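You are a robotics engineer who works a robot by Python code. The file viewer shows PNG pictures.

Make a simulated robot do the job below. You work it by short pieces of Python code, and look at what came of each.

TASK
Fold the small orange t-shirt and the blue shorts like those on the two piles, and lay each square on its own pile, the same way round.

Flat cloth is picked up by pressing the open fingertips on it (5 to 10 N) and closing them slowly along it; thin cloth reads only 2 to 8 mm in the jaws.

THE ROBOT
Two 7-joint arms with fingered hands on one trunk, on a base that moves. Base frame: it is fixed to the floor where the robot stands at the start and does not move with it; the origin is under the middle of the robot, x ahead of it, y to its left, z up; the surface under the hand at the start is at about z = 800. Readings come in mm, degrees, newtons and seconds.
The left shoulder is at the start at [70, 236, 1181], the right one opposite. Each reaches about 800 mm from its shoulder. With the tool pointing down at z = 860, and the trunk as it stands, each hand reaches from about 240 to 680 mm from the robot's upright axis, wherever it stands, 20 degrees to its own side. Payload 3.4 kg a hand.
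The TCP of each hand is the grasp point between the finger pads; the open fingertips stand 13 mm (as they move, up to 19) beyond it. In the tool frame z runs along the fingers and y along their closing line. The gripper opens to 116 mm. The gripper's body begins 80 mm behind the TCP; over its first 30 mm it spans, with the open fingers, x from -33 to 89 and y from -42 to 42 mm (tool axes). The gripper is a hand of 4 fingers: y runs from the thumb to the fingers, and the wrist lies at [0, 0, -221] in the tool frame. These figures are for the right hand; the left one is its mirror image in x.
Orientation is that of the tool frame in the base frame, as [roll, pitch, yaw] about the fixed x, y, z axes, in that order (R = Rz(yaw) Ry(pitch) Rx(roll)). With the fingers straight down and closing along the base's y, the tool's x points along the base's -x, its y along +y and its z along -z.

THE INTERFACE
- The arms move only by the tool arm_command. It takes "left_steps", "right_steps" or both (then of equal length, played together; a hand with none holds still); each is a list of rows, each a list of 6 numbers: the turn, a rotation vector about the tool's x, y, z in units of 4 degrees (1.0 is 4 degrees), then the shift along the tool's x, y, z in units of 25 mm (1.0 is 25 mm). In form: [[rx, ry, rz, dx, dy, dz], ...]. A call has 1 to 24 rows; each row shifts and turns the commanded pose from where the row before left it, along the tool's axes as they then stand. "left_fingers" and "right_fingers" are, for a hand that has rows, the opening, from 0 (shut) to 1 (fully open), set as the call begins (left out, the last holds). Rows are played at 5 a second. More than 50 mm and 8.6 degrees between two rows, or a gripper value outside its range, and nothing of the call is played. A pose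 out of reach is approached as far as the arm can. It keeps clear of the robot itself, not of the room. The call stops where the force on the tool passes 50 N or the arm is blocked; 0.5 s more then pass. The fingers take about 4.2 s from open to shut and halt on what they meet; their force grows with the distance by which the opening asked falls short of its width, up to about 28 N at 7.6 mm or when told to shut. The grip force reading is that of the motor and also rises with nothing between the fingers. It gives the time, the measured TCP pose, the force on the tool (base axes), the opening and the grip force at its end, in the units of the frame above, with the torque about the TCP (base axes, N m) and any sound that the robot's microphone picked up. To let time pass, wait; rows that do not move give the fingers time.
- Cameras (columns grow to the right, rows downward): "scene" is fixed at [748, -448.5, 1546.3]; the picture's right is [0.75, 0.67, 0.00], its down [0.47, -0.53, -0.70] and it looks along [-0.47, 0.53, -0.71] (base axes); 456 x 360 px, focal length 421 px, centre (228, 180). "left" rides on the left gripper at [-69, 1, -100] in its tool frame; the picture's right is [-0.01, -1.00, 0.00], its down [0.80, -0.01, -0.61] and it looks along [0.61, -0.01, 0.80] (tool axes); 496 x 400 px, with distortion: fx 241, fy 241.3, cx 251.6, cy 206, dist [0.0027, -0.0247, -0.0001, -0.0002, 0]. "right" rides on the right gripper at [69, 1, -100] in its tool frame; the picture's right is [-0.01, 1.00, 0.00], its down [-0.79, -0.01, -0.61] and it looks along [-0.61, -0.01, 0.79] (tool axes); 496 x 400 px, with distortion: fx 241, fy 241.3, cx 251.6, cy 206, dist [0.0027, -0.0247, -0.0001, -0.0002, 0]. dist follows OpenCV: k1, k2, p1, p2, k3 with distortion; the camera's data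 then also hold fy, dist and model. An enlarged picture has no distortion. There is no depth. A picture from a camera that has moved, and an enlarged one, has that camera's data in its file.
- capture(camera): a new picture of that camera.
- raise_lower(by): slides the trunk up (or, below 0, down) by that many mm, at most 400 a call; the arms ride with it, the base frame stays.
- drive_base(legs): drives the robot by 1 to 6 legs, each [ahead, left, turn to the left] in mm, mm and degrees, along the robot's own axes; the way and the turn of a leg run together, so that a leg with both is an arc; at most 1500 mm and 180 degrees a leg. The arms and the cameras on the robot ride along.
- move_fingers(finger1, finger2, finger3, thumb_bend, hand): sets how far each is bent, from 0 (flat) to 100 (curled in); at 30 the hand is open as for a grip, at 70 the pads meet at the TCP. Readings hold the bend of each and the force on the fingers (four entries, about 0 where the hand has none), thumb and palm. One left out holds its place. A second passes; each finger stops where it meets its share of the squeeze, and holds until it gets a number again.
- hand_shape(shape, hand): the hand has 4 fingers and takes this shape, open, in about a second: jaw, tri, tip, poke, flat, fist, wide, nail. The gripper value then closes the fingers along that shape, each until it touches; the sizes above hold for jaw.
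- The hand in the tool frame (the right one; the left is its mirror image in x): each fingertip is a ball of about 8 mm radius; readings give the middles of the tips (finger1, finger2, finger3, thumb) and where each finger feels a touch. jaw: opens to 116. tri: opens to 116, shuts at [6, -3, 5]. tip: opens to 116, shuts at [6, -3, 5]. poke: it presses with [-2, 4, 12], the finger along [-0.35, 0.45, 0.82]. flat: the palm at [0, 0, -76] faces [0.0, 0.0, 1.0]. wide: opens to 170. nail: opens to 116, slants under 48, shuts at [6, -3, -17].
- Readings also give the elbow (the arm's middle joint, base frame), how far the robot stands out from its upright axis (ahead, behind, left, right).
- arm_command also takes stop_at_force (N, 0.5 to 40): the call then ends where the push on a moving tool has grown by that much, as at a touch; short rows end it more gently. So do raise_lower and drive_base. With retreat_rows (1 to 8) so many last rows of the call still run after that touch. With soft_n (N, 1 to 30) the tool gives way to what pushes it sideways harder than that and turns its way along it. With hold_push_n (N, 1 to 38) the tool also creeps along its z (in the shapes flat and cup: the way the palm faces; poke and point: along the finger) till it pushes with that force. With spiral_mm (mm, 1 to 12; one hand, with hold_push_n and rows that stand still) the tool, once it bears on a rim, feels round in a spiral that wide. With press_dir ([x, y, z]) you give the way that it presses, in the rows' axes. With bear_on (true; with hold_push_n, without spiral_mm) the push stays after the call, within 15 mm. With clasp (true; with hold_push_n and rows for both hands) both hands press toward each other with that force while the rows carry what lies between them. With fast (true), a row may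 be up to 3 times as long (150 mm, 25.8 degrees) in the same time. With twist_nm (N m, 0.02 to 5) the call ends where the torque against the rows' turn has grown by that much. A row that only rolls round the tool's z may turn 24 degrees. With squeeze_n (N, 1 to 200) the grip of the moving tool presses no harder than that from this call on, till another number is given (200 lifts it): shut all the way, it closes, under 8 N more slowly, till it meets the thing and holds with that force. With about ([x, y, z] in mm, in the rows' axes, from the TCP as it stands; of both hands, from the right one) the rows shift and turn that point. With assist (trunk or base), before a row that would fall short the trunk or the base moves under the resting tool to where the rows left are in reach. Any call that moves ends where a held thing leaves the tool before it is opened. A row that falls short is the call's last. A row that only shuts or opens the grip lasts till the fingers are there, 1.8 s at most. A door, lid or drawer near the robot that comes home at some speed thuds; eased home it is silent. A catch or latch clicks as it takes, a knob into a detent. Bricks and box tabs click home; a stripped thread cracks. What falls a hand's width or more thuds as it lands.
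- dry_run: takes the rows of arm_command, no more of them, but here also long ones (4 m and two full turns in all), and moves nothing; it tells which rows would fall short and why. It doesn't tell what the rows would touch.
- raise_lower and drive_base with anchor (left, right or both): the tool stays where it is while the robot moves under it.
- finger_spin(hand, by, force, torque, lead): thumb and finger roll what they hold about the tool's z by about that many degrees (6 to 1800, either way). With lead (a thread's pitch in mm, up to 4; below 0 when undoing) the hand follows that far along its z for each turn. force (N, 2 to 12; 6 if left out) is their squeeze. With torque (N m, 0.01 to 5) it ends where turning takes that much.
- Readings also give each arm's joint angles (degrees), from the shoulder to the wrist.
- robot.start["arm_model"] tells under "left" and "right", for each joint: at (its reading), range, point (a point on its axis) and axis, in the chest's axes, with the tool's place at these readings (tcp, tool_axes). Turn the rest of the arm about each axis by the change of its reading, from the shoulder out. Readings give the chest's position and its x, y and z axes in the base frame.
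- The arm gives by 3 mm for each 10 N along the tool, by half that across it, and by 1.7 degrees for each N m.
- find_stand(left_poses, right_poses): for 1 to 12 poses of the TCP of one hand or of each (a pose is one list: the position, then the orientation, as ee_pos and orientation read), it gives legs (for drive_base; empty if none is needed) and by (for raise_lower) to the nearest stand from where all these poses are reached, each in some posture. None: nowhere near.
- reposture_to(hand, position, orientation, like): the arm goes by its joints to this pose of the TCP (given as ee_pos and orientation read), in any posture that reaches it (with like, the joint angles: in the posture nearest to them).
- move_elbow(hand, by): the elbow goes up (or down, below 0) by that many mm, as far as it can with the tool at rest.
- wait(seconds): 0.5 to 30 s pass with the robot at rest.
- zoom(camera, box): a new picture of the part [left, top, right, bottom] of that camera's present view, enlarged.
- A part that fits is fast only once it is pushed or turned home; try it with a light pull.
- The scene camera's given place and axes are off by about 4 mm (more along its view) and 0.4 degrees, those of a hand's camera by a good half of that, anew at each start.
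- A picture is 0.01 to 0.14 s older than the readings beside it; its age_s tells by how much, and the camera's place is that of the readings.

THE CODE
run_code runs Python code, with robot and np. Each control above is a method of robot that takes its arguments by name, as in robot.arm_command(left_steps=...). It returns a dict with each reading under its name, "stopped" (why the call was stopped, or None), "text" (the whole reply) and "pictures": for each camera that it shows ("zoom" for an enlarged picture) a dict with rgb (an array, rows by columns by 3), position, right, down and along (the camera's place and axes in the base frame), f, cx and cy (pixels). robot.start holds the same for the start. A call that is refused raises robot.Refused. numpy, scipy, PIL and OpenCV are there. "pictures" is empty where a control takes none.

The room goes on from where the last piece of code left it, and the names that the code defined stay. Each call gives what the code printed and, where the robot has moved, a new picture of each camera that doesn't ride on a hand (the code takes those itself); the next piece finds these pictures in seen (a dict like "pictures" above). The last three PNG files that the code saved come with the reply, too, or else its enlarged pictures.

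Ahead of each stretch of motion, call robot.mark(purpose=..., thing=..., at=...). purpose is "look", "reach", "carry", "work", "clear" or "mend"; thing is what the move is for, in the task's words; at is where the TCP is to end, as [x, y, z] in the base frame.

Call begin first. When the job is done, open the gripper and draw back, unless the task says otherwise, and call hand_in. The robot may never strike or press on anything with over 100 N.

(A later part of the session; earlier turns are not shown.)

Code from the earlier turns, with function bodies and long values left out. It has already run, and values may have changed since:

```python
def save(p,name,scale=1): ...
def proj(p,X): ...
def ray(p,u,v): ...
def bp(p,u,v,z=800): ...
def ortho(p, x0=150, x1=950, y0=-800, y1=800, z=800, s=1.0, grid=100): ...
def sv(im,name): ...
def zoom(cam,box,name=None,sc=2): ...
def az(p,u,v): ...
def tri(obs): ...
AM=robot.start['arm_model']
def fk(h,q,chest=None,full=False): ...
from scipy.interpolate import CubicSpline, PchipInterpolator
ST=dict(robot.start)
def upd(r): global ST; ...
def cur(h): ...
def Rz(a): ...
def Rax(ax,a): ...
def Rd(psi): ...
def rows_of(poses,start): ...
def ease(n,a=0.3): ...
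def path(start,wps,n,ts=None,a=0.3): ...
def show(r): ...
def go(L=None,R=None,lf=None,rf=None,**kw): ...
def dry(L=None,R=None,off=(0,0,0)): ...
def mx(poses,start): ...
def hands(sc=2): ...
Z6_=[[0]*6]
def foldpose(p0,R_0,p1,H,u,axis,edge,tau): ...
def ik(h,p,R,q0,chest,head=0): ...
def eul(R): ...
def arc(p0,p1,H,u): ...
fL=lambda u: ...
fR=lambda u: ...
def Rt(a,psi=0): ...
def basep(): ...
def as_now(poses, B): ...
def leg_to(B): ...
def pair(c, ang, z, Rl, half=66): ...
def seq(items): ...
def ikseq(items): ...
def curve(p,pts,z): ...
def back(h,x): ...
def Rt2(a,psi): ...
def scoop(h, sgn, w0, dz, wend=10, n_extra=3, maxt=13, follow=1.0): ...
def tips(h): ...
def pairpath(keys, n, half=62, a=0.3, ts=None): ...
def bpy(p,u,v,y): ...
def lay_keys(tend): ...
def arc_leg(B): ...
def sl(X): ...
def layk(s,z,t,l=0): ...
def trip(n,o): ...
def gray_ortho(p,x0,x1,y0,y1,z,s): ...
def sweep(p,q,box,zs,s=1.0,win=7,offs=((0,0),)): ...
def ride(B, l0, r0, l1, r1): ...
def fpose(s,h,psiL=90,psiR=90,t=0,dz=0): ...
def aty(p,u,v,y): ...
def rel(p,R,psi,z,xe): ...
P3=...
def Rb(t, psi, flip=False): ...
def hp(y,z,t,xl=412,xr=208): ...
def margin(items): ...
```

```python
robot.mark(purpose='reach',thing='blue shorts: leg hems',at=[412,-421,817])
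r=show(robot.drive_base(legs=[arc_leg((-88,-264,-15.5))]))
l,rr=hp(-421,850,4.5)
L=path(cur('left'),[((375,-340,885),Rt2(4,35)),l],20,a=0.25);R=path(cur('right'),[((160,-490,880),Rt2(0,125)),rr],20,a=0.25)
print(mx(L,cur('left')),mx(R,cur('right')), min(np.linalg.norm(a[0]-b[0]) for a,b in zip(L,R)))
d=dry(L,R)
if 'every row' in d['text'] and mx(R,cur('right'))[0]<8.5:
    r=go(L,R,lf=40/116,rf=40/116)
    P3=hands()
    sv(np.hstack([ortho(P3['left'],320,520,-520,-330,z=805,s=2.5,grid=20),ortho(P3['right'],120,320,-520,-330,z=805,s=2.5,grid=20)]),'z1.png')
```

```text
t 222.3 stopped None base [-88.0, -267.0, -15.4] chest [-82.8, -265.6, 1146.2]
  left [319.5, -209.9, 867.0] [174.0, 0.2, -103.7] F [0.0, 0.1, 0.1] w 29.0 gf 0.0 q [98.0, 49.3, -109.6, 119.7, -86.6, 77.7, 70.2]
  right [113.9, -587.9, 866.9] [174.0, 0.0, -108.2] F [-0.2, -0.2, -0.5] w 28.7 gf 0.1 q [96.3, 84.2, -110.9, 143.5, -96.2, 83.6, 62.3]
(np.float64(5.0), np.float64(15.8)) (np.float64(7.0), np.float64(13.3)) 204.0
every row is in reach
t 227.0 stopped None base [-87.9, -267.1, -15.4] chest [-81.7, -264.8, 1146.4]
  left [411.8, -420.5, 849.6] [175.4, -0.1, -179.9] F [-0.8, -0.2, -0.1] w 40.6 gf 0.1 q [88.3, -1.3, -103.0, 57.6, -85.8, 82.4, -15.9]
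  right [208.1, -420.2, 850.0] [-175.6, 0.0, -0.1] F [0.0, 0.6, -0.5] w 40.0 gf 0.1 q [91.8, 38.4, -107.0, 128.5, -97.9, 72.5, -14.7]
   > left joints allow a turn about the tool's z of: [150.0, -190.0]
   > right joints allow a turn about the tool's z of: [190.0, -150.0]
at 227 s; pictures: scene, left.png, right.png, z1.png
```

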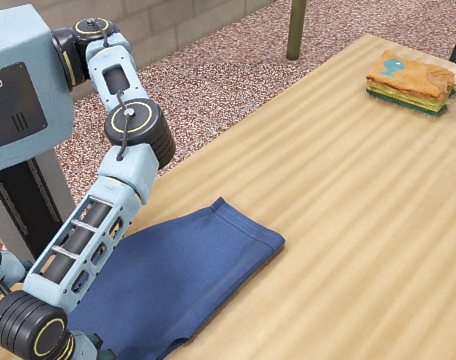

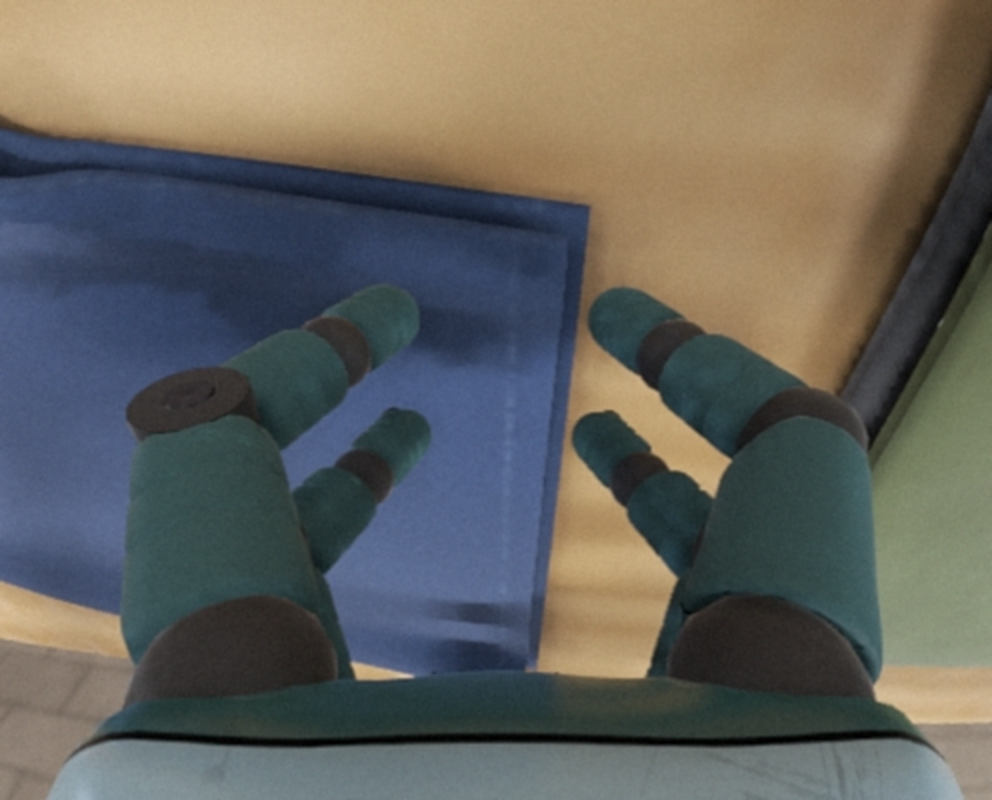

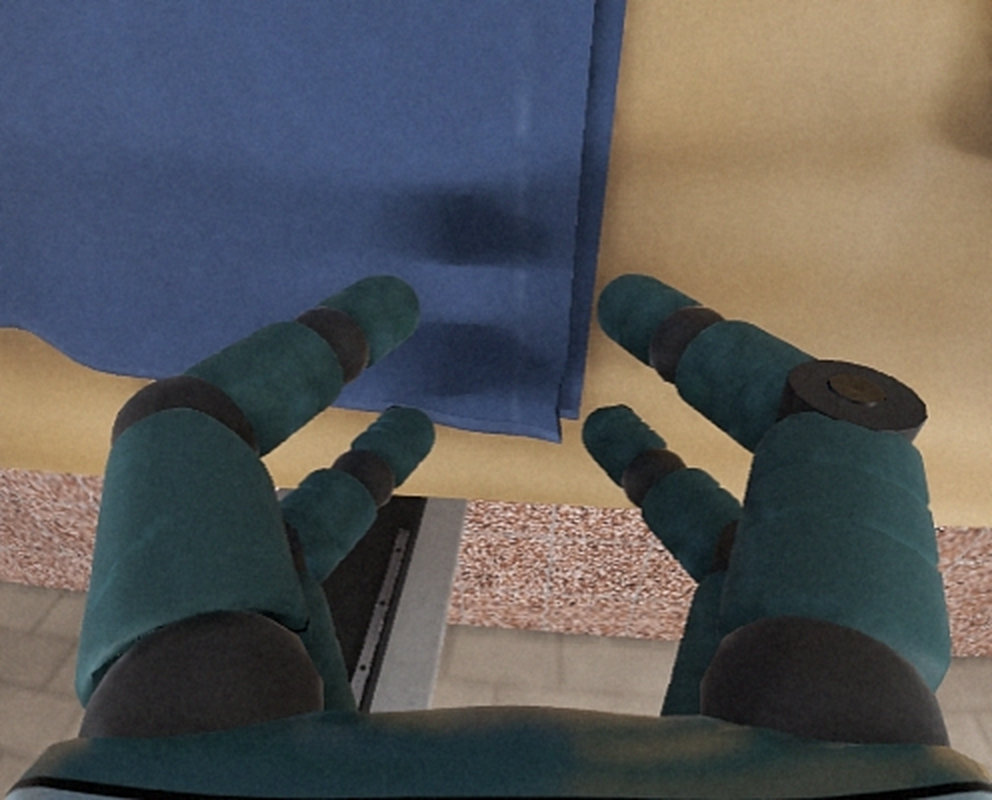

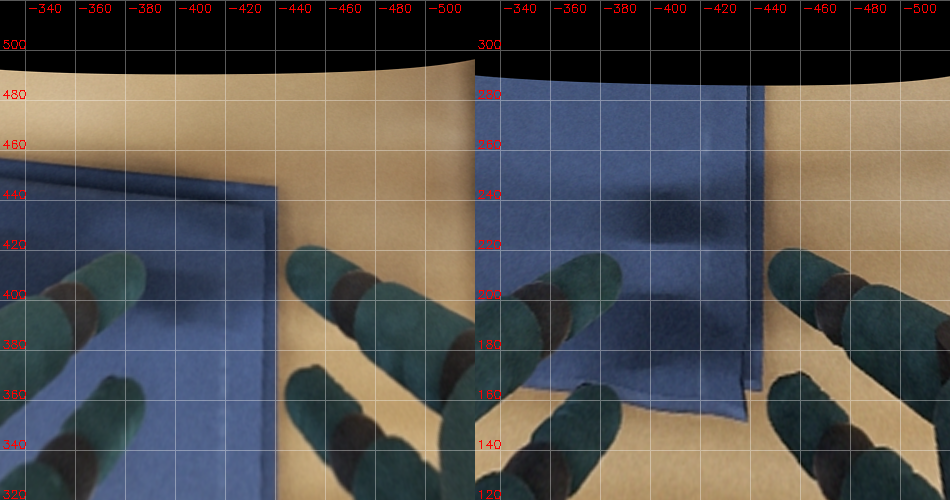

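```python
L=path(cur('left'),[((408,-418,820),Rb(4.5,0))],4);R=path(cur('right'),[((206,-420,820),Rb(4.5,0,True))],4)
r=go(L,R)
r=show(robot.arm_command(left_steps=Z6_*3,right_steps=Z6_*3,hold_push_n=7))
print(r['left_moment'],r['right_moment']);print(tips('left'));print(tips('right'))
if r['left_wrist_force'][2]>4 and r['right_wrist_force'][2]>4:
    robot.mark(purpose='work',thing='blue shorts: pinch leg hems',at=[408,-404,817])
    L=scoop('left',-1,40,3.6,wend=12,maxt=7,n_extra=3);R=scoop('right',1,40,3.6,wend=12,maxt=7,n_extra=3)
    print(L[-1][0],L[-1][1].apply([0,100,0]),R[-1][0],R[-1][1].apply([0,100,0]),len(L))
    r=go(L,R,lf=0,rf=0,hold_push_n=6)
    print(tips('left'));print(tips('right'))
P3=hands()
```

```text
t 228.1 stopped None base [-87.9, -267.1, -15.4] chest [-81.6, -264.7, 1146.4]
  left [408.5, -418.2, 820.7] [175.5, -0.1, -179.9] F [-0.8, -0.2, 0.3] w 40.6 gf 0.0 q [85.4, -1.5, -104.6, 57.2, -87.3, 79.7, -15.5]
  right [206.4, -419.9, 820.5] [-175.6, 0.0, -0.1] F [-0.7, -0.1, -0.2] w 40.0 gf 0.0 q [88.5, 37.5, -109.7, 126.9, -102.8, 70.1, -14.0]
   > left joints allow a turn about the tool's z of: [150.0, -190.0]
   > right joints allow a turn about the tool's z of: [190.0, -160.0]
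t 229.2 stopped None base [-87.9, -267.1, -15.4] chest [-82.5, -264.6, 1146.7]
  left [408.0, -418.0, 815.5] [175.5, 0.0, -179.9] F [0.6, -0.8, 4.4] w 40.7 gf 0.1 q [84.8, -1.7, -104.8, 56.7, -87.6, 79.1, -15.7]
  right [205.8, -419.6, 815.8] [-175.6, -0.1, -0.1] F [0.9, -0.7, 5.4] w 40.1 gf 0.1 q [87.9, 37.2, -110.1, 126.4, -103.6, 69.8, -13.9]
   > left joints allow a turn about the tool's z of: [150.0, -190.0]
   > right joints allow a turn about the tool's z of: [190.0, -160.0]
[0.02, -0.04, 0.02] [-0.15, 0.08, 0.04]
[[ 427.3 -389.8  811.8]
 [ 389.6 -390.5  812.9]
 [ 388.9 -445.3  809.4]
 [ 426.9 -445.4  809.6]]
[[ 225.5 -447.7  810.1]
 [ 187.2 -446.8  808.7]
 [ 186.3 -391.4  813.6]
 [ 225.  -391.6  813.9]]
[ 408.  -404.   815.5] [-0.2 99.3 12.2] [ 205.8 -405.6  815.8] [ -0.2 -99.3 -12.2] 9
t 231.7 stopped None base [-87.9, -267.1, -15.4] chest [-83.1, -263.7, 1146.5]
  left [407.8, -403.1, 815.8] [173.2, 0.3, 179.8] F [-2.7, 1.5, 6.0] w 5.0 gf 28.2 q [85.4, -0.4, -105.7, 58.7, -87.9, 80.6, -15.2]
  right [206.1, -404.8, 817.5] [-172.9, -0.2, 0.0] F [1.8, 0.7, 6.4] w 1.4 gf 27.6 q [86.9, 36.7, -109.0, 126.1, -103.3, 67.9, -14.0]
   > left joints allow a turn about the tool's z of: [150.0, -190.0]
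   > right joints allow a turn about the tool's z of: [190.0, -160.0]
[[ 426.7 -392.8  811.8]
 [ 388.1 -397.9  814. ]
 [ 388.8 -416.1  812.3]
 [ 427.  -411.7  810.1]]
[[ 225.2 -421.5  813.2]
 [ 186.7 -413.8  811.6]
 [ 187.  -395.4  814.2]
 [ 225.  -402.6  815.1]]
at 232 s; pictures: scene, left.png, right.png
```

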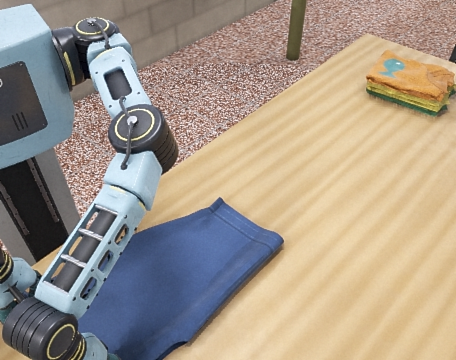

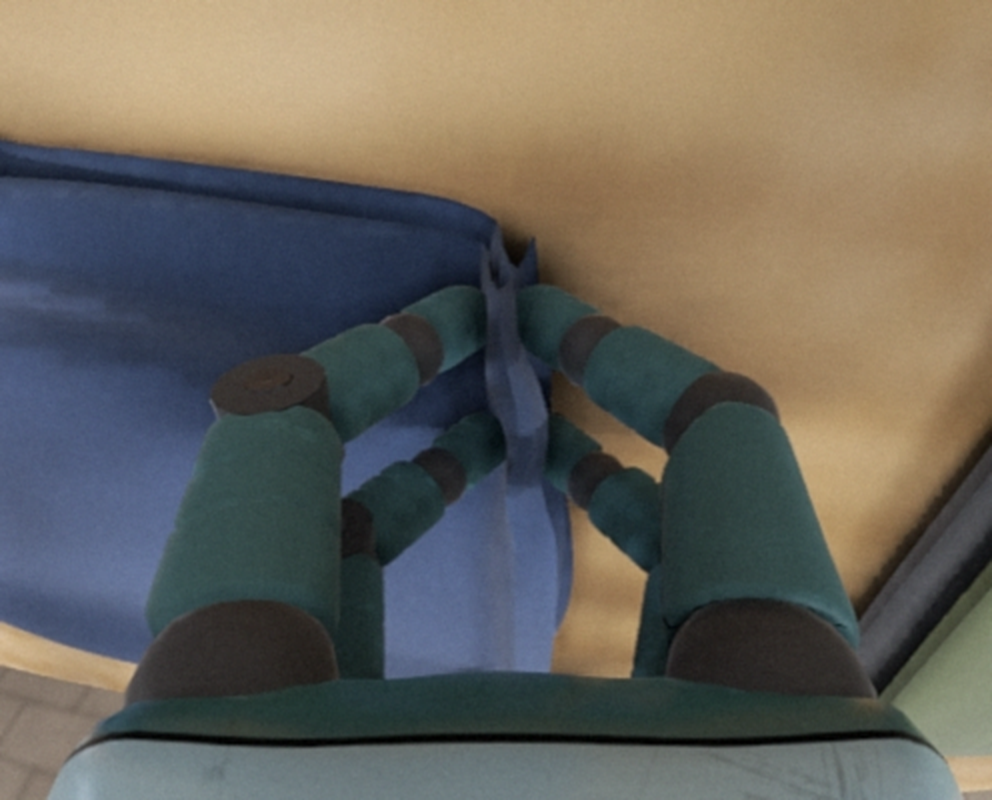

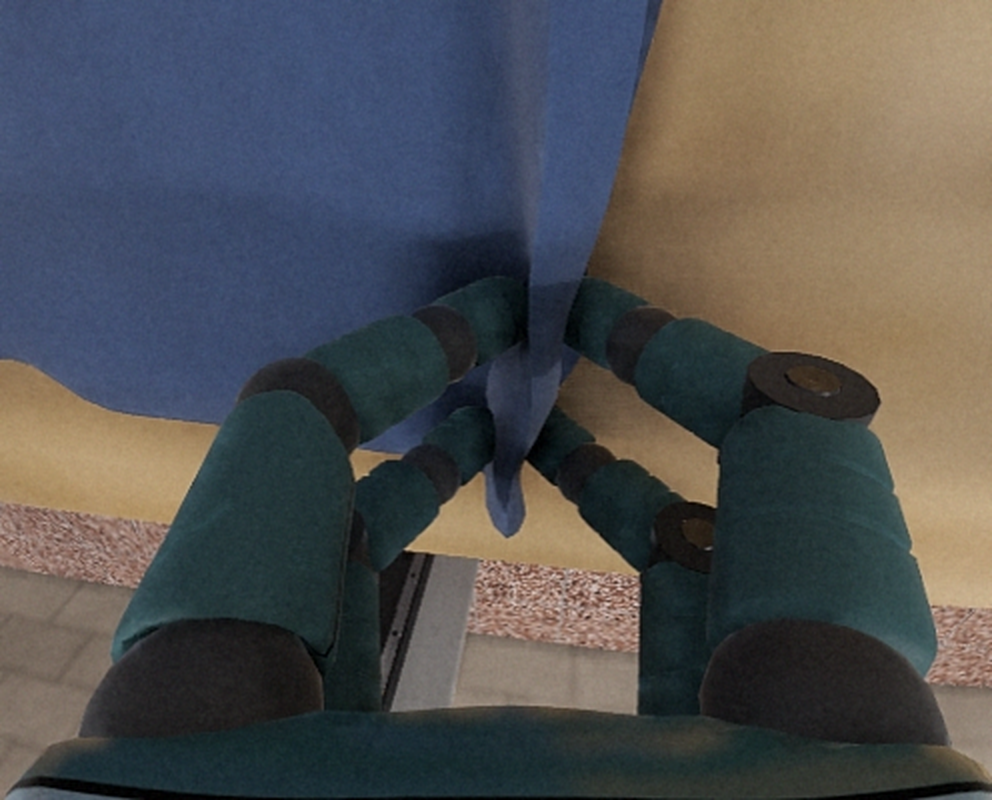

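```python
robot.mark(purpose='work',thing='blue shorts: fold legs up to the waist',at=[408,-17,842])
k1=hp(-381,860,4,408,206);k2=hp(-333,924,-3,408,206)
L=path(cur('left'),[k1[0],k2[0]],10,ts=[0,.4,1]);R=path(cur('right'),[k1[1],k2[1]],10,ts=[0,.4,1])
d=dry(L,R)
if 'every row' in d['text']:
    r=go(L,R)
    P3=hands();c=zoom('scene',[0,160,320,360],'z3.png')
```

```text
every row is in reach
t 234.4 stopped None base [-87.9, -267.1, -15.4] chest [-81.3, -263.7, 1146.4]
  left [408.3, -332.2, 921.6] [-177.2, -0.3, 179.9] F [-2.5, 0.0, -0.2] w 4.8 gf 28.3 q [96.2, 26.2, -98.2, 90.1, -83.7, 81.8, -11.6]
  right [206.6, -332.3, 921.9] [177.2, 0.4, 0.2] F [2.3, 0.0, 0.7] w 1.5 gf 27.5 q [97.3, 14.9, -95.7, 119.6, -85.7, 86.0, -1.5]
   > left joints allow a turn about the tool's z of: [160.0, -180.0]
   > right joints allow a turn about the tool's z of: [170.0, -170.0]
at 234 s; pictures: scene, left.png, right.png, z3.png
```

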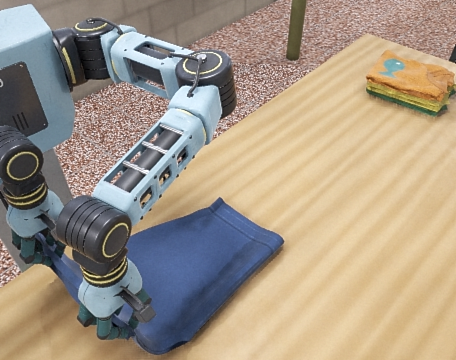

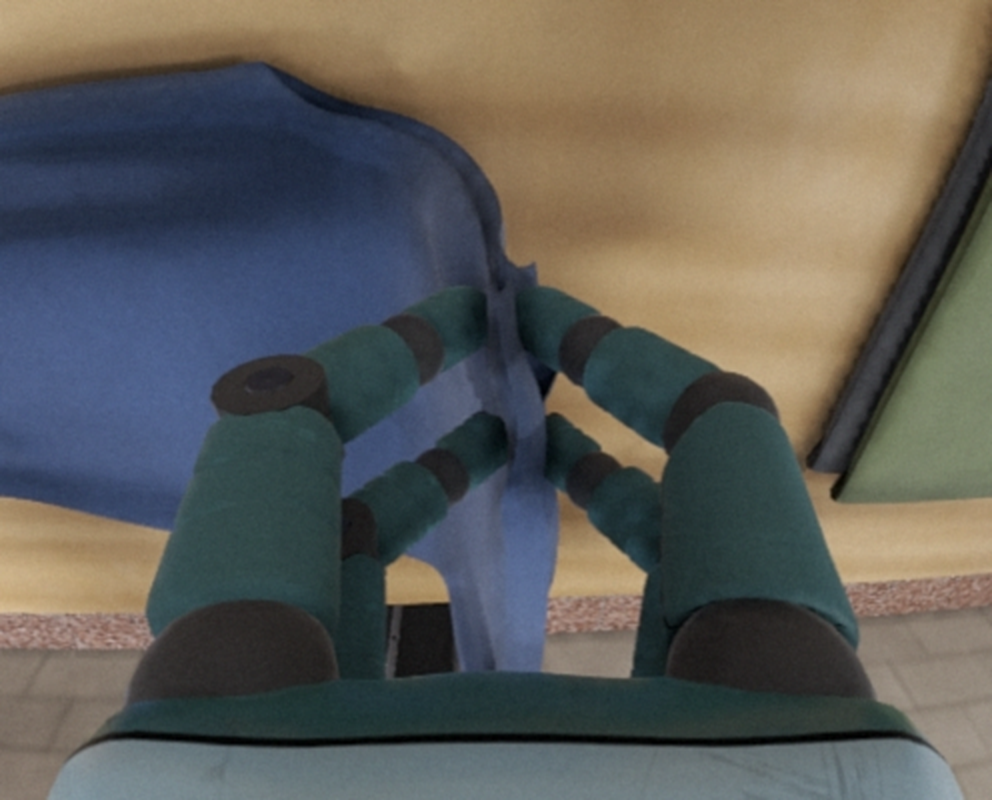

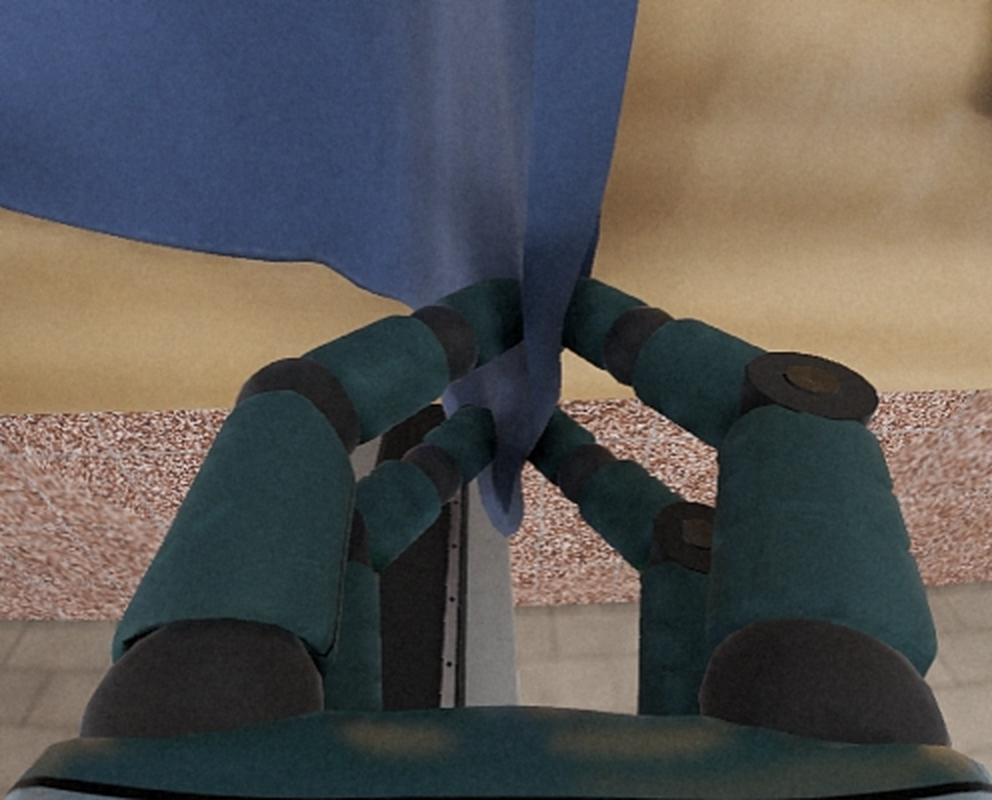

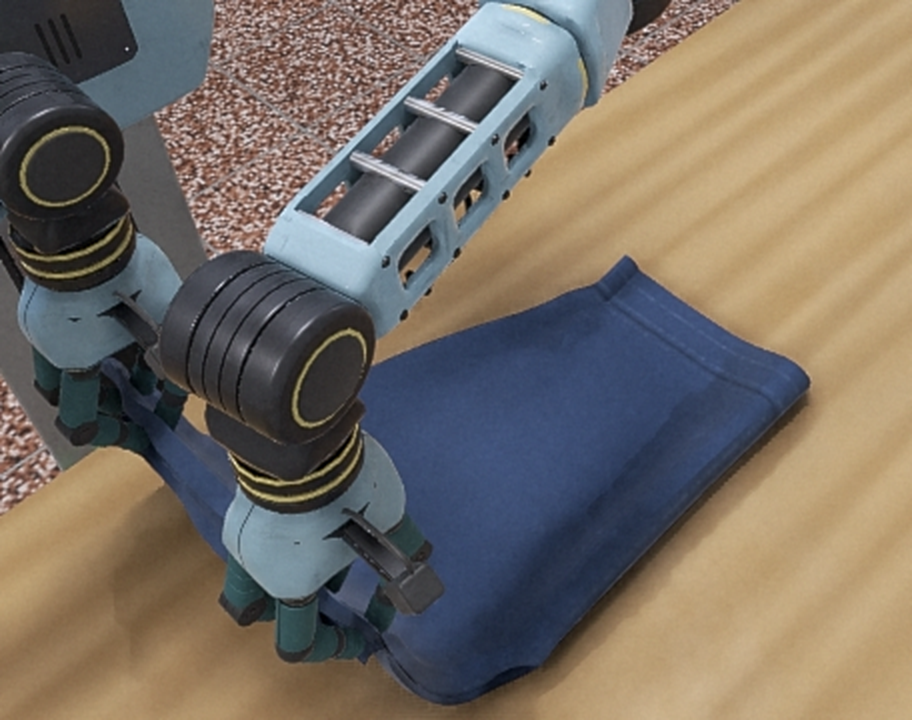

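```python
x,y,h,_=basep()
r=show(robot.drive_base(legs=[leg_to((x,y+218,h))]))
for te in(-15,-10,-6):
    k1=hp(-68,882,te*.6,408,206);k2=hp(-28,845,te,408,206)
    L=path(cur('left'),[k1[0],k2[0]],11,ts=[0,.52,1]);R=path(cur('right'),[k1[1],k2[1]],11,ts=[0,.52,1])
    d=dry(L,R)
    if 'every row' in d['text']: break
if 'every row' in d['text'] and abs(cur('left')[0][1]+114)<20:
    r=go(L,R)
P3=hands();c=zoom('scene',[0,160,320,360],'z3.png')
```

```text
t 236.6 stopped None base [-82.2, -45.7, -15.7] chest [-80.7, -44.9, 1146.4]
  left [408.3, -119.0, 921.9] [-177.1, -0.3, 179.3] F [-3.0, 0.0, 0.2] w 4.8 gf 28.5 q [96.2, 26.1, -98.2, 90.0, -83.7, 81.8, -11.6]
  right [206.5, -116.9, 922.3] [177.0, 0.0, -0.4] F [3.2, -0.5, -0.1] w 1.5 gf 28.4 q [97.4, 14.9, -95.8, 119.8, -85.9, 86.0, -1.2]
every row is in reach
t 239.5 stopped None base [-82.2, -45.6, -15.7] chest [-80.9, -44.6, 1146.4]
  left [407.9, -27.9, 844.7] [-165.1, 0.0, 179.7] F [-1.6, -0.2, 1.1] w 4.8 gf 28.2 q [86.2, 51.8, -100.7, 106.6, -91.2, 63.5, -20.4]
  right [206.7, -28.7, 845.1] [165.0, 0.0, 0.1] F [2.2, -0.3, 0.4] w 1.6 gf 28.0 q [91.0, -15.7, -105.6, 93.7, -89.5, 89.1, 3.2]
   > left joints allow a turn about the tool's z of: [150.0, -190.0]
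   > right joints allow a turn about the tool's z of: [170.0, -170.0]
at 240 s; pictures: scene, left.png, right.png, z3.png
```

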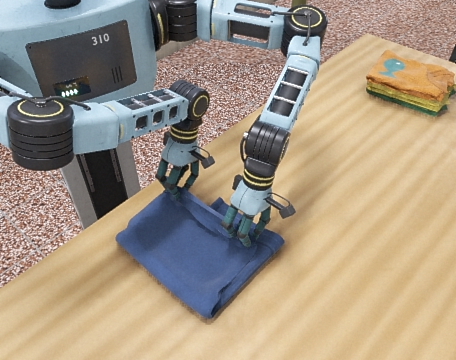

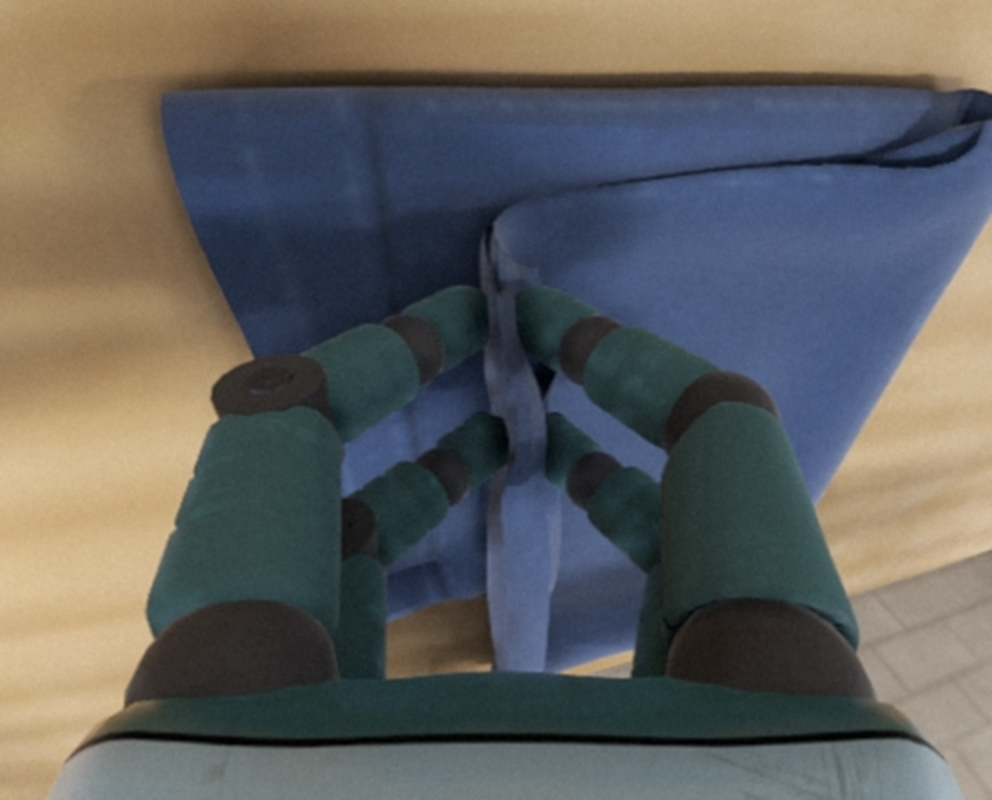

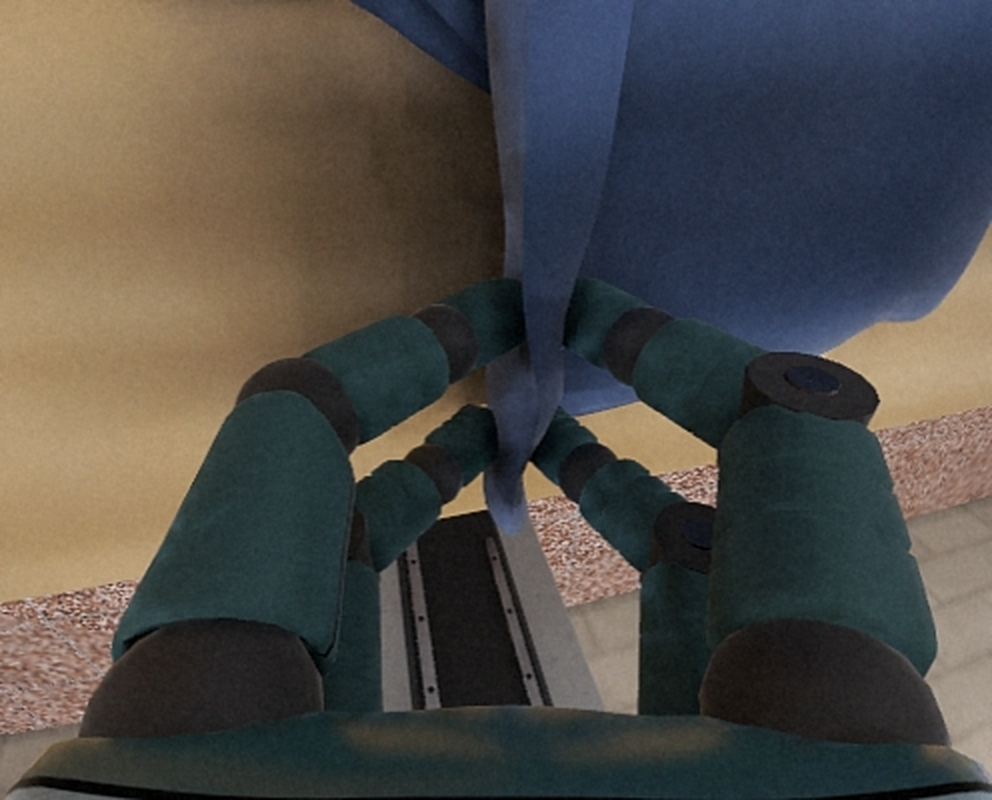

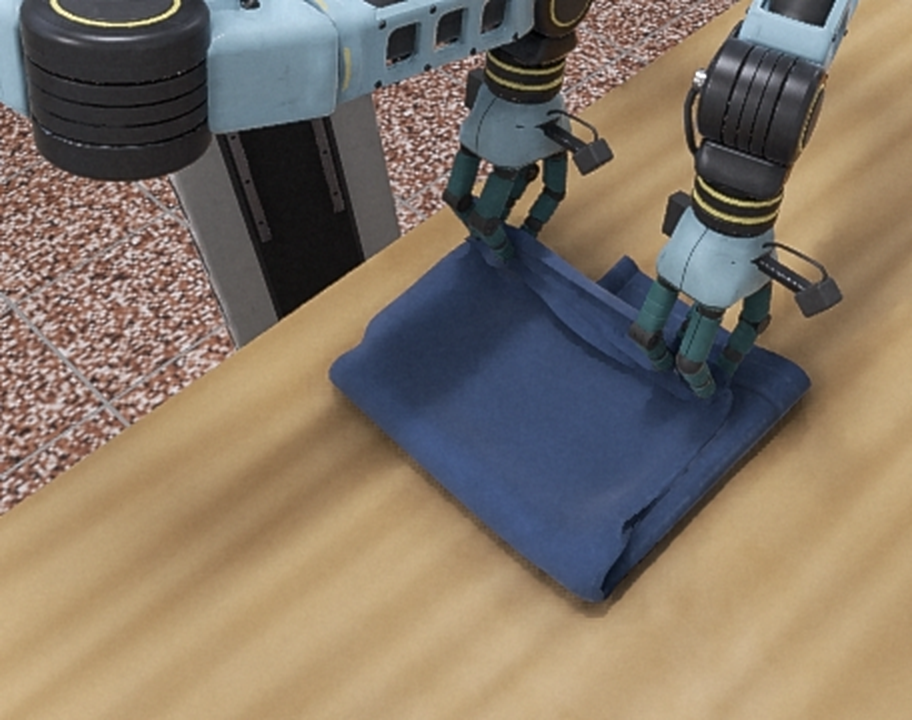

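```python
zl=zoom('left',[380,0,496,140],'zl.png')
zs=zoom('scene',[105,185,300,335],'z3.png')
for z in(808,815,822):
    print(z,'waist',bp(P3['left'],163/2,96/2,z).round(),'fold',bp(P3['left'],990/2,215/2,z).round(),bp(P3['left'],820/2,500/2,z).round(),'R fold',bp(P3['right'],990/2,222/2,z).round(),bp(P3['right'],945/2,300/2,z).round())
    print('   scene: fold',bp(c,330/2,378/2,z).round(),bp(c,592/2,601/2,z).round(),'waist',bp(c,810/2,384/2,z).round())
```

```text
808 waist [470.  37. 808.] fold [ 430. -232.  808.] [ 272. -224.  808.] R fold [ 223. -238.  808.] [ 189. -235.  808.]
   scene: fold [ 201. -200.  808.] [ 474. -198.  808.] waist [476.  38. 808.]
815 waist [470.  35. 815.] fold [ 432. -220.  815.] [ 283. -213.  815.] R fold [ 225. -226.  815.] [ 194. -223.  815.]
   scene: fold [ 206. -202.  815.] [ 476. -200.  815.] waist [479.  34. 815.]
822 waist [471.  33. 822.] fold [ 435. -208.  822.] [ 294. -201.  822.] R fold [ 228. -213.  822.] [ 198. -211.  822.]
   scene: fold [ 211. -204.  822.] [ 479. -202.  822.] waist [481.  29. 822.]
at 240 s; pictures: zl.png, z3.png
```

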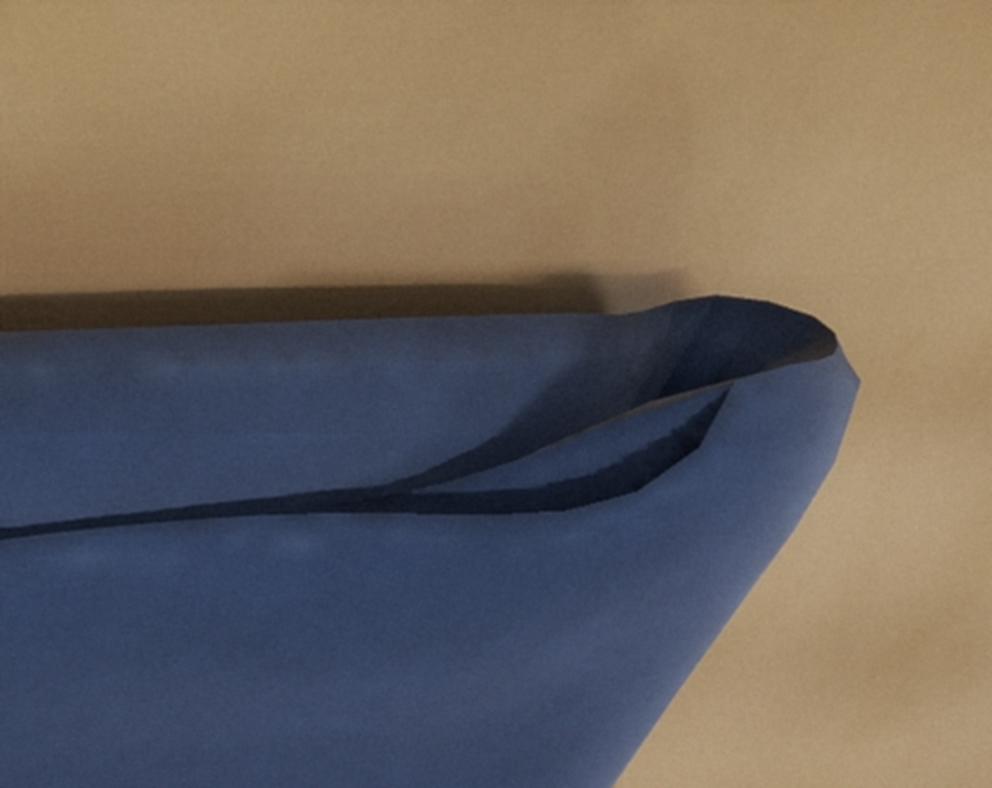

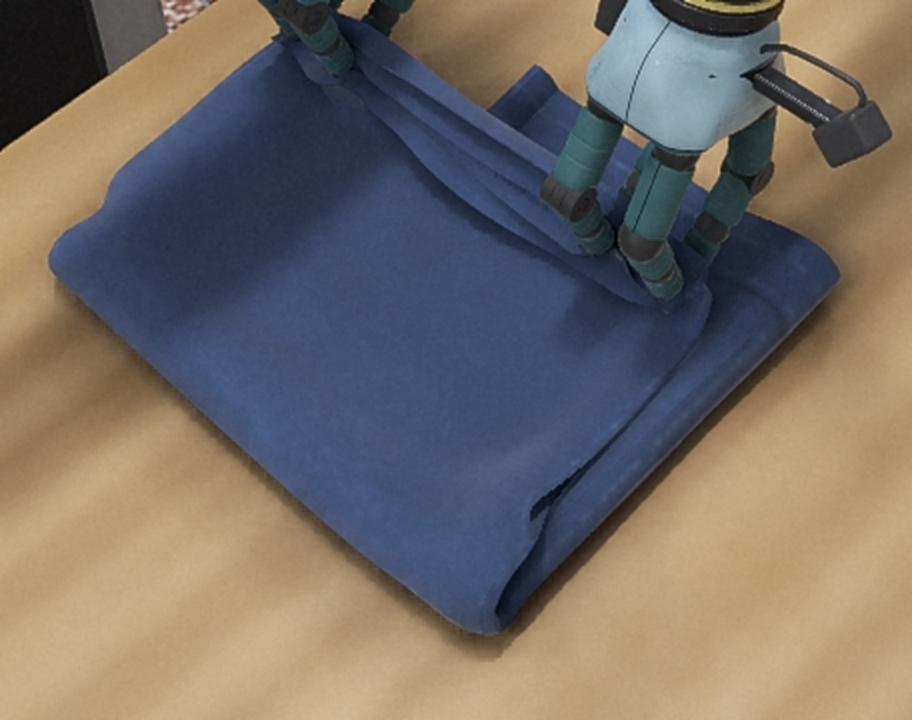

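```python
robot.mark(purpose='clear',thing='blue shorts: leg hems',at=[408,32,872])
def rel2(h,z,ye,flip):
    p,R=cur(h)
    W=[(p+[0,2,-2],Rb(-10,0,flip)),((p[0],p[1]+13,z+3),Rb(2,0,flip)),((p[0],p[1]+28,z),Rb(6,0,flip)),((p[0],ye,z),Rb(6,0,flip)),((p[0],ye+8,z+12),Rb(6,0,flip)),((p[0],ye+2,874),Rb(6,0,flip))]
    return path((p,R),W,20,ts=[0,.13,.32,.47,.73,.84,1],a=0.1)
L=rel2('left',837,28,False);R=rel2('right',829.5,28,True)
print(mx(L,cur('left')),mx(R,cur('right')))
d=dry(L,R)
if 'every row' in d['text']:
    r=go(L,R,lf=32/116,rf=32/116)
    P3=hands();zs=zoom('scene',[105,175,310,335],'z3.png')
```

```text
(np.float64(3.4), np.float64(8.6)) (np.float64(3.4), np.float64(11.4))
every row is in reach
t 245.0 stopped None base [-82.2, -45.6, -15.7] chest [-80.9, -44.6, 1147.1]
  left [407.7, 29.1, 874.7] [174.1, 0.0, -179.7] F [-1.0, 0.2, -0.2] w 32.5 gf 0.1 q [95.1, 47.8, -104.9, 106.2, -91.6, 84.0, -15.5]
  right [205.5, 29.3, 873.3] [-173.9, 0.2, 0.0] F [0.4, 0.1, -0.4] w 32.1 gf 0.1 q [88.5, -8.9, -98.3, 100.3, -93.3, 76.2, 3.7]
   > left joints allow a turn about the tool's z of: [150.0, -180.0]
   > right joints allow a turn about the tool's z of: [170.0, -170.0]
at 245 s; pictures: scene, left.png, right.png, z3.png
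```

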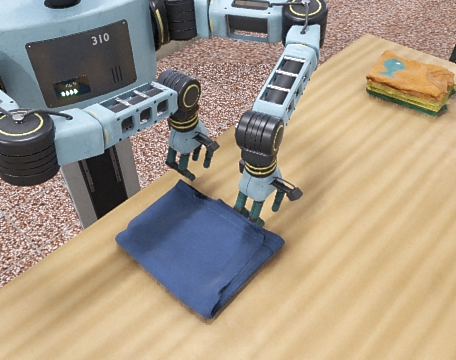

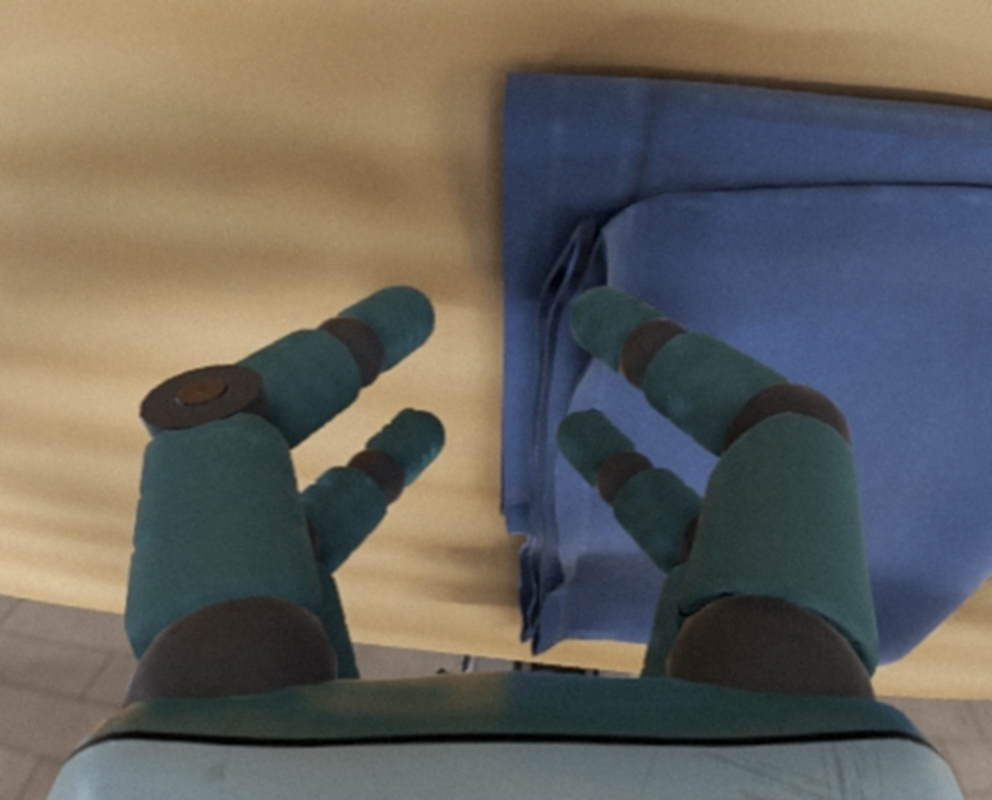

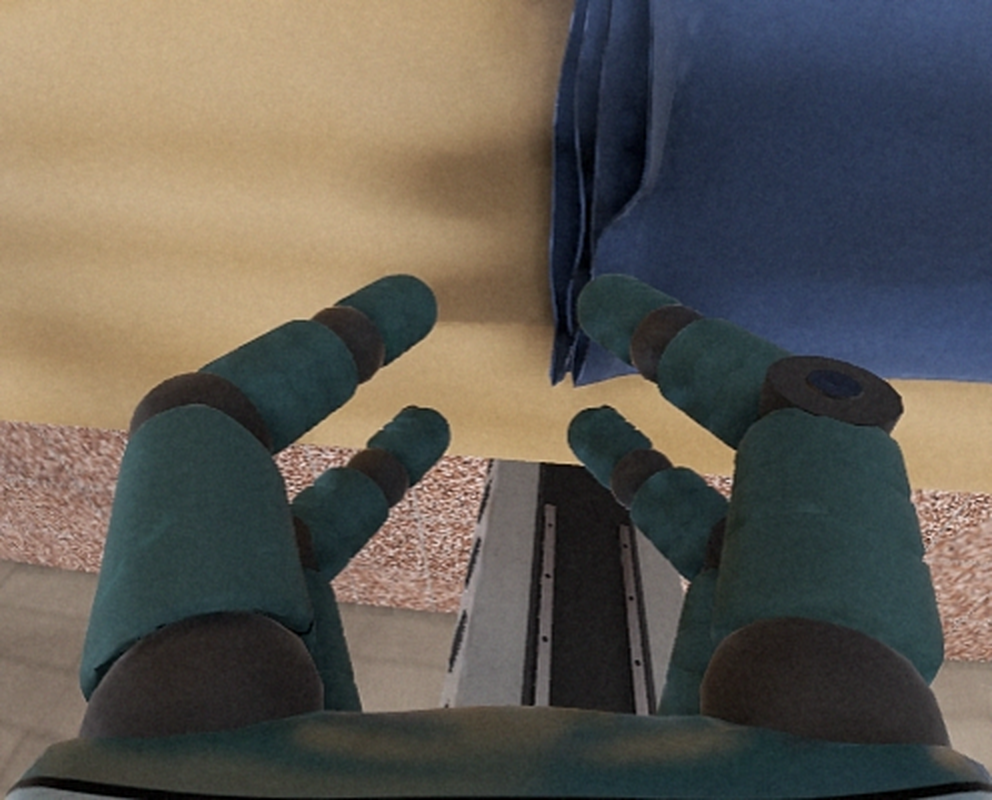

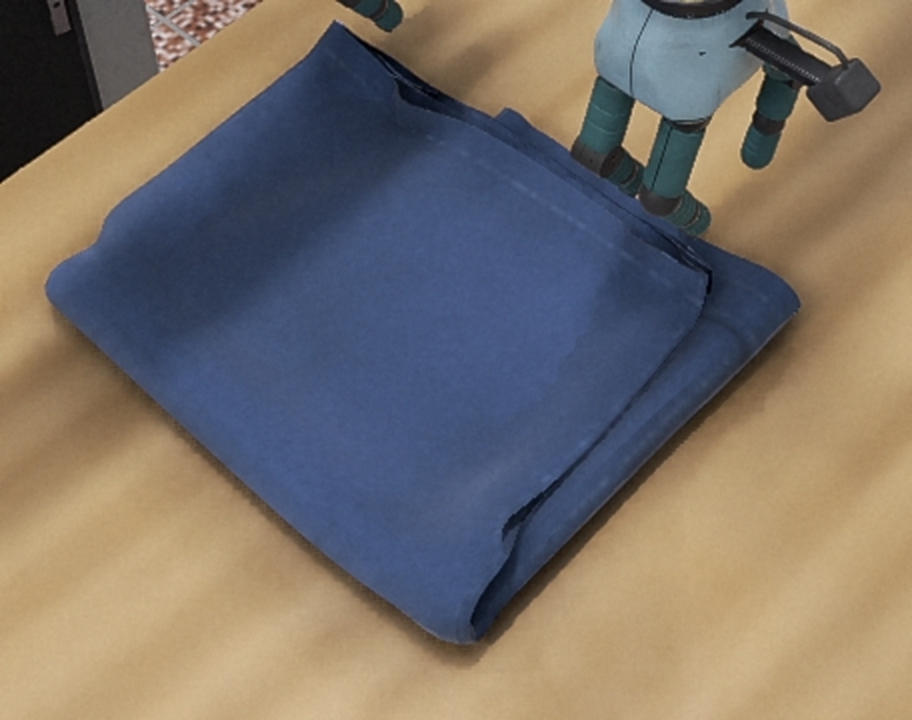

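```python
print('waist',bp(P3['left'],508/2,72/2,815).round(),bp(P3['left'],502/2,512/2,810).round(),'edge',bp(P3['left'],990/2,112/2,812).round(),'hem out',bp(P3['right'],555/2,385/2,806).round(),bp(P3['right'],575/2,386/2,815).round(),'inner hem',bp(P3['left'],600/2,212/2,822).round())
for z in(812,820): print('scene',bp(zs,45/2,290/2,z).round(),bp(zs,462/2,645/2,z).round(),bp(zs,800/2,305/2,z).round(),bp(zs,335/2,21/2,z).round(),bp(zs,503/2,535/2,z+8).round())
HALF=96
def pair2(cx,cy,z,ang,t,half=None):
    half=HALF if half is None else half
    e=Rz(ang).apply([1,0,0]);c=np.array([cx,cy,z],float)
    return (c+e*half,Rb(t,ang)),(c-e*half,Rb(t,ang,True))
def pairstate():
    pl,Ql=cur('left');pr,Qr=cur('right');c=(pl+pr)/2
    return [*c,np.degrees(np.arctan2(*(pl-pr)[[1,0]])),np.degrees(np.arcsin(Ql.apply([0,1,0])[2]))],np.linalg.norm(pl-pr)/2
def pairpath2(keys,n,a=0.3,ts=None):
    s0,h0=pairstate();K=np.array([s0]+list(keys),float)
    if ts is None:
        d=np.linalg.norm(np.diff(K,axis=0)*[1,1,1,2,2],axis=1);ts=np.r_[0,np.cumsum(d)]/d.sum()
    u=np.clip(ease(n,a),0,1);S=PchipInterpolator(ts,K)(u)
    P=[pair2(*s,half=h0+(HALF-h0)*min(1,2*v)) for s,v in zip(S,u)]
    return [p[0] for p in P],[p[1] for p in P]
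B4=basep()
for B5 in[(-40,-480,-15.7,1146),(-40,-520,-10,1146),(-60,-500,-15.7,1200),(-30,-560,-5,1200)]:
    print(B5)
    it=[(B4,pair2(328,-184,862,0,4)),(B4,pair2(328,-184,817,0,4)),(B4,pair2(328,-163,817,0,9)),(B4,pair2(328,-110,900,0,4)),(B4,pair2(328,-20,1020,0,0)),(B4,pair2(345,0,1085,10,0)),(B4,pair2(380,-80,1100,45,0)),(B4,pair2(430,-170,1100,74,0)),
        (B5,pair2(520,-689,1100,90,-5)),(B5,pair2(450,-689,1020,90,-10)),(B5,pair2(350,-689,930,90,-14)),(B5,pair2(282,-689,858,90,-20)),(B5,pair2(225,-689,860,90,4))]
    L,R=seq(it);dry(L,R);print(margin(it))
```

```text
waist [472.  35. 815.] [287.  35. 810.] edge [469. -98. 812.] hem out [161.  15. 806.] [168.   8. 815.] inner hem [438.   6. 822.]
scene [ 201. -201.  812.] [ 478. -199.  812.] [479.  35. 812.] [172.  20. 812.] [ 459. -153.  820.]
scene [ 207. -204.  820.] [ 481. -201.  820.] [482.  30. 820.] [179.  15. 820.] [ 462. -156.  828.]
(-40, -480, -15.7, 1146)
every row is in reach
[(11, 0.0, [2.0, 48.0, -19.0], [44.0, 117.0, 131.0]), (2, 0.0, [-6.0, 32.0, -170.0], [72.0, 137.0, -4.0])]
(-40, -520, -10, 1146)
every row is in reach
[(11, 0.0, [2.0, 48.0, -19.0], [44.0, 121.0, 128.0]), (1, 2.0, [-6.0, 52.0, -157.0], [74.0, 143.0, -4.0])]
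(-60, -500, -15.7, 1200)
every row is in reach
[(11, 0.0, [2.0, 54.0, -19.0], [44.0, 116.0, 129.0]), (1, 0.0, [-6.0, 27.0, -171.0], [63.0, 129.0, -4.0])]
(-30, -560, -5, 1200)
right hand would fall short: row 12 (row 12: joint 4 at its end (1 is at the shoulder); short by 11.0 mm and 1.0 degrees; another posture of the arm reaches the last pose; with assist the robot looks for a place from which the rows are in reach)
[(11, 0.0, [2.0, 57.0, -19.0], [44.0, 123.0, 128.0]), (1, 5.0, [-6.0, 66.0, -143.0], [70.0, 143.0, -4.0])]
at 245 s; pictures: scene
```

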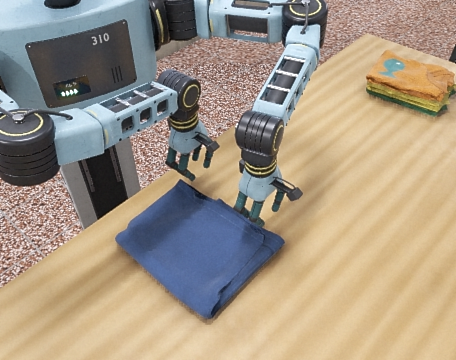

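```python
robot.mark(purpose='reach',thing='blue shorts: folded pack, at its fold',at=[424,-184,819])
L,R=pairpath2([(320,-80,884,0,5),(327,-184,862,0,4)],12)
d=dry(L,R)
if 'every row' in d['text']:
    r=go(L,R,lf=52/116,rf=52/116)
    P3=hands();zs=zoom('scene',[95,185,300,345],'z3.png')
```

```text
every row is in reach
t 248.9 stopped None base [-82.2, -45.6, -15.7] chest [-81.0, -46.7, 1147.1]
  left [422.3, -184.4, 861.5] [175.9, -0.1, 179.8] F [-0.4, 0.2, 0.1] w 51.6 gf 0.1 q [88.2, 4.6, -99.7, 63.0, -88.3, 84.2, -15.9]
  right [231.2, -184.8, 862.8] [-175.9, -0.4, -0.1] F [0.8, 1.1, -0.4] w 51.7 gf 0.0 q [90.7, 32.8, -102.7, 122.8, -95.7, 75.3, -15.5]
   > left joints allow a turn about the tool's z of: [150.0, -190.0]
   > right joints allow a turn about the tool's z of: [190.0, -150.0]
at 249 s; pictures: scene, left.png, right.png, z3.png
```

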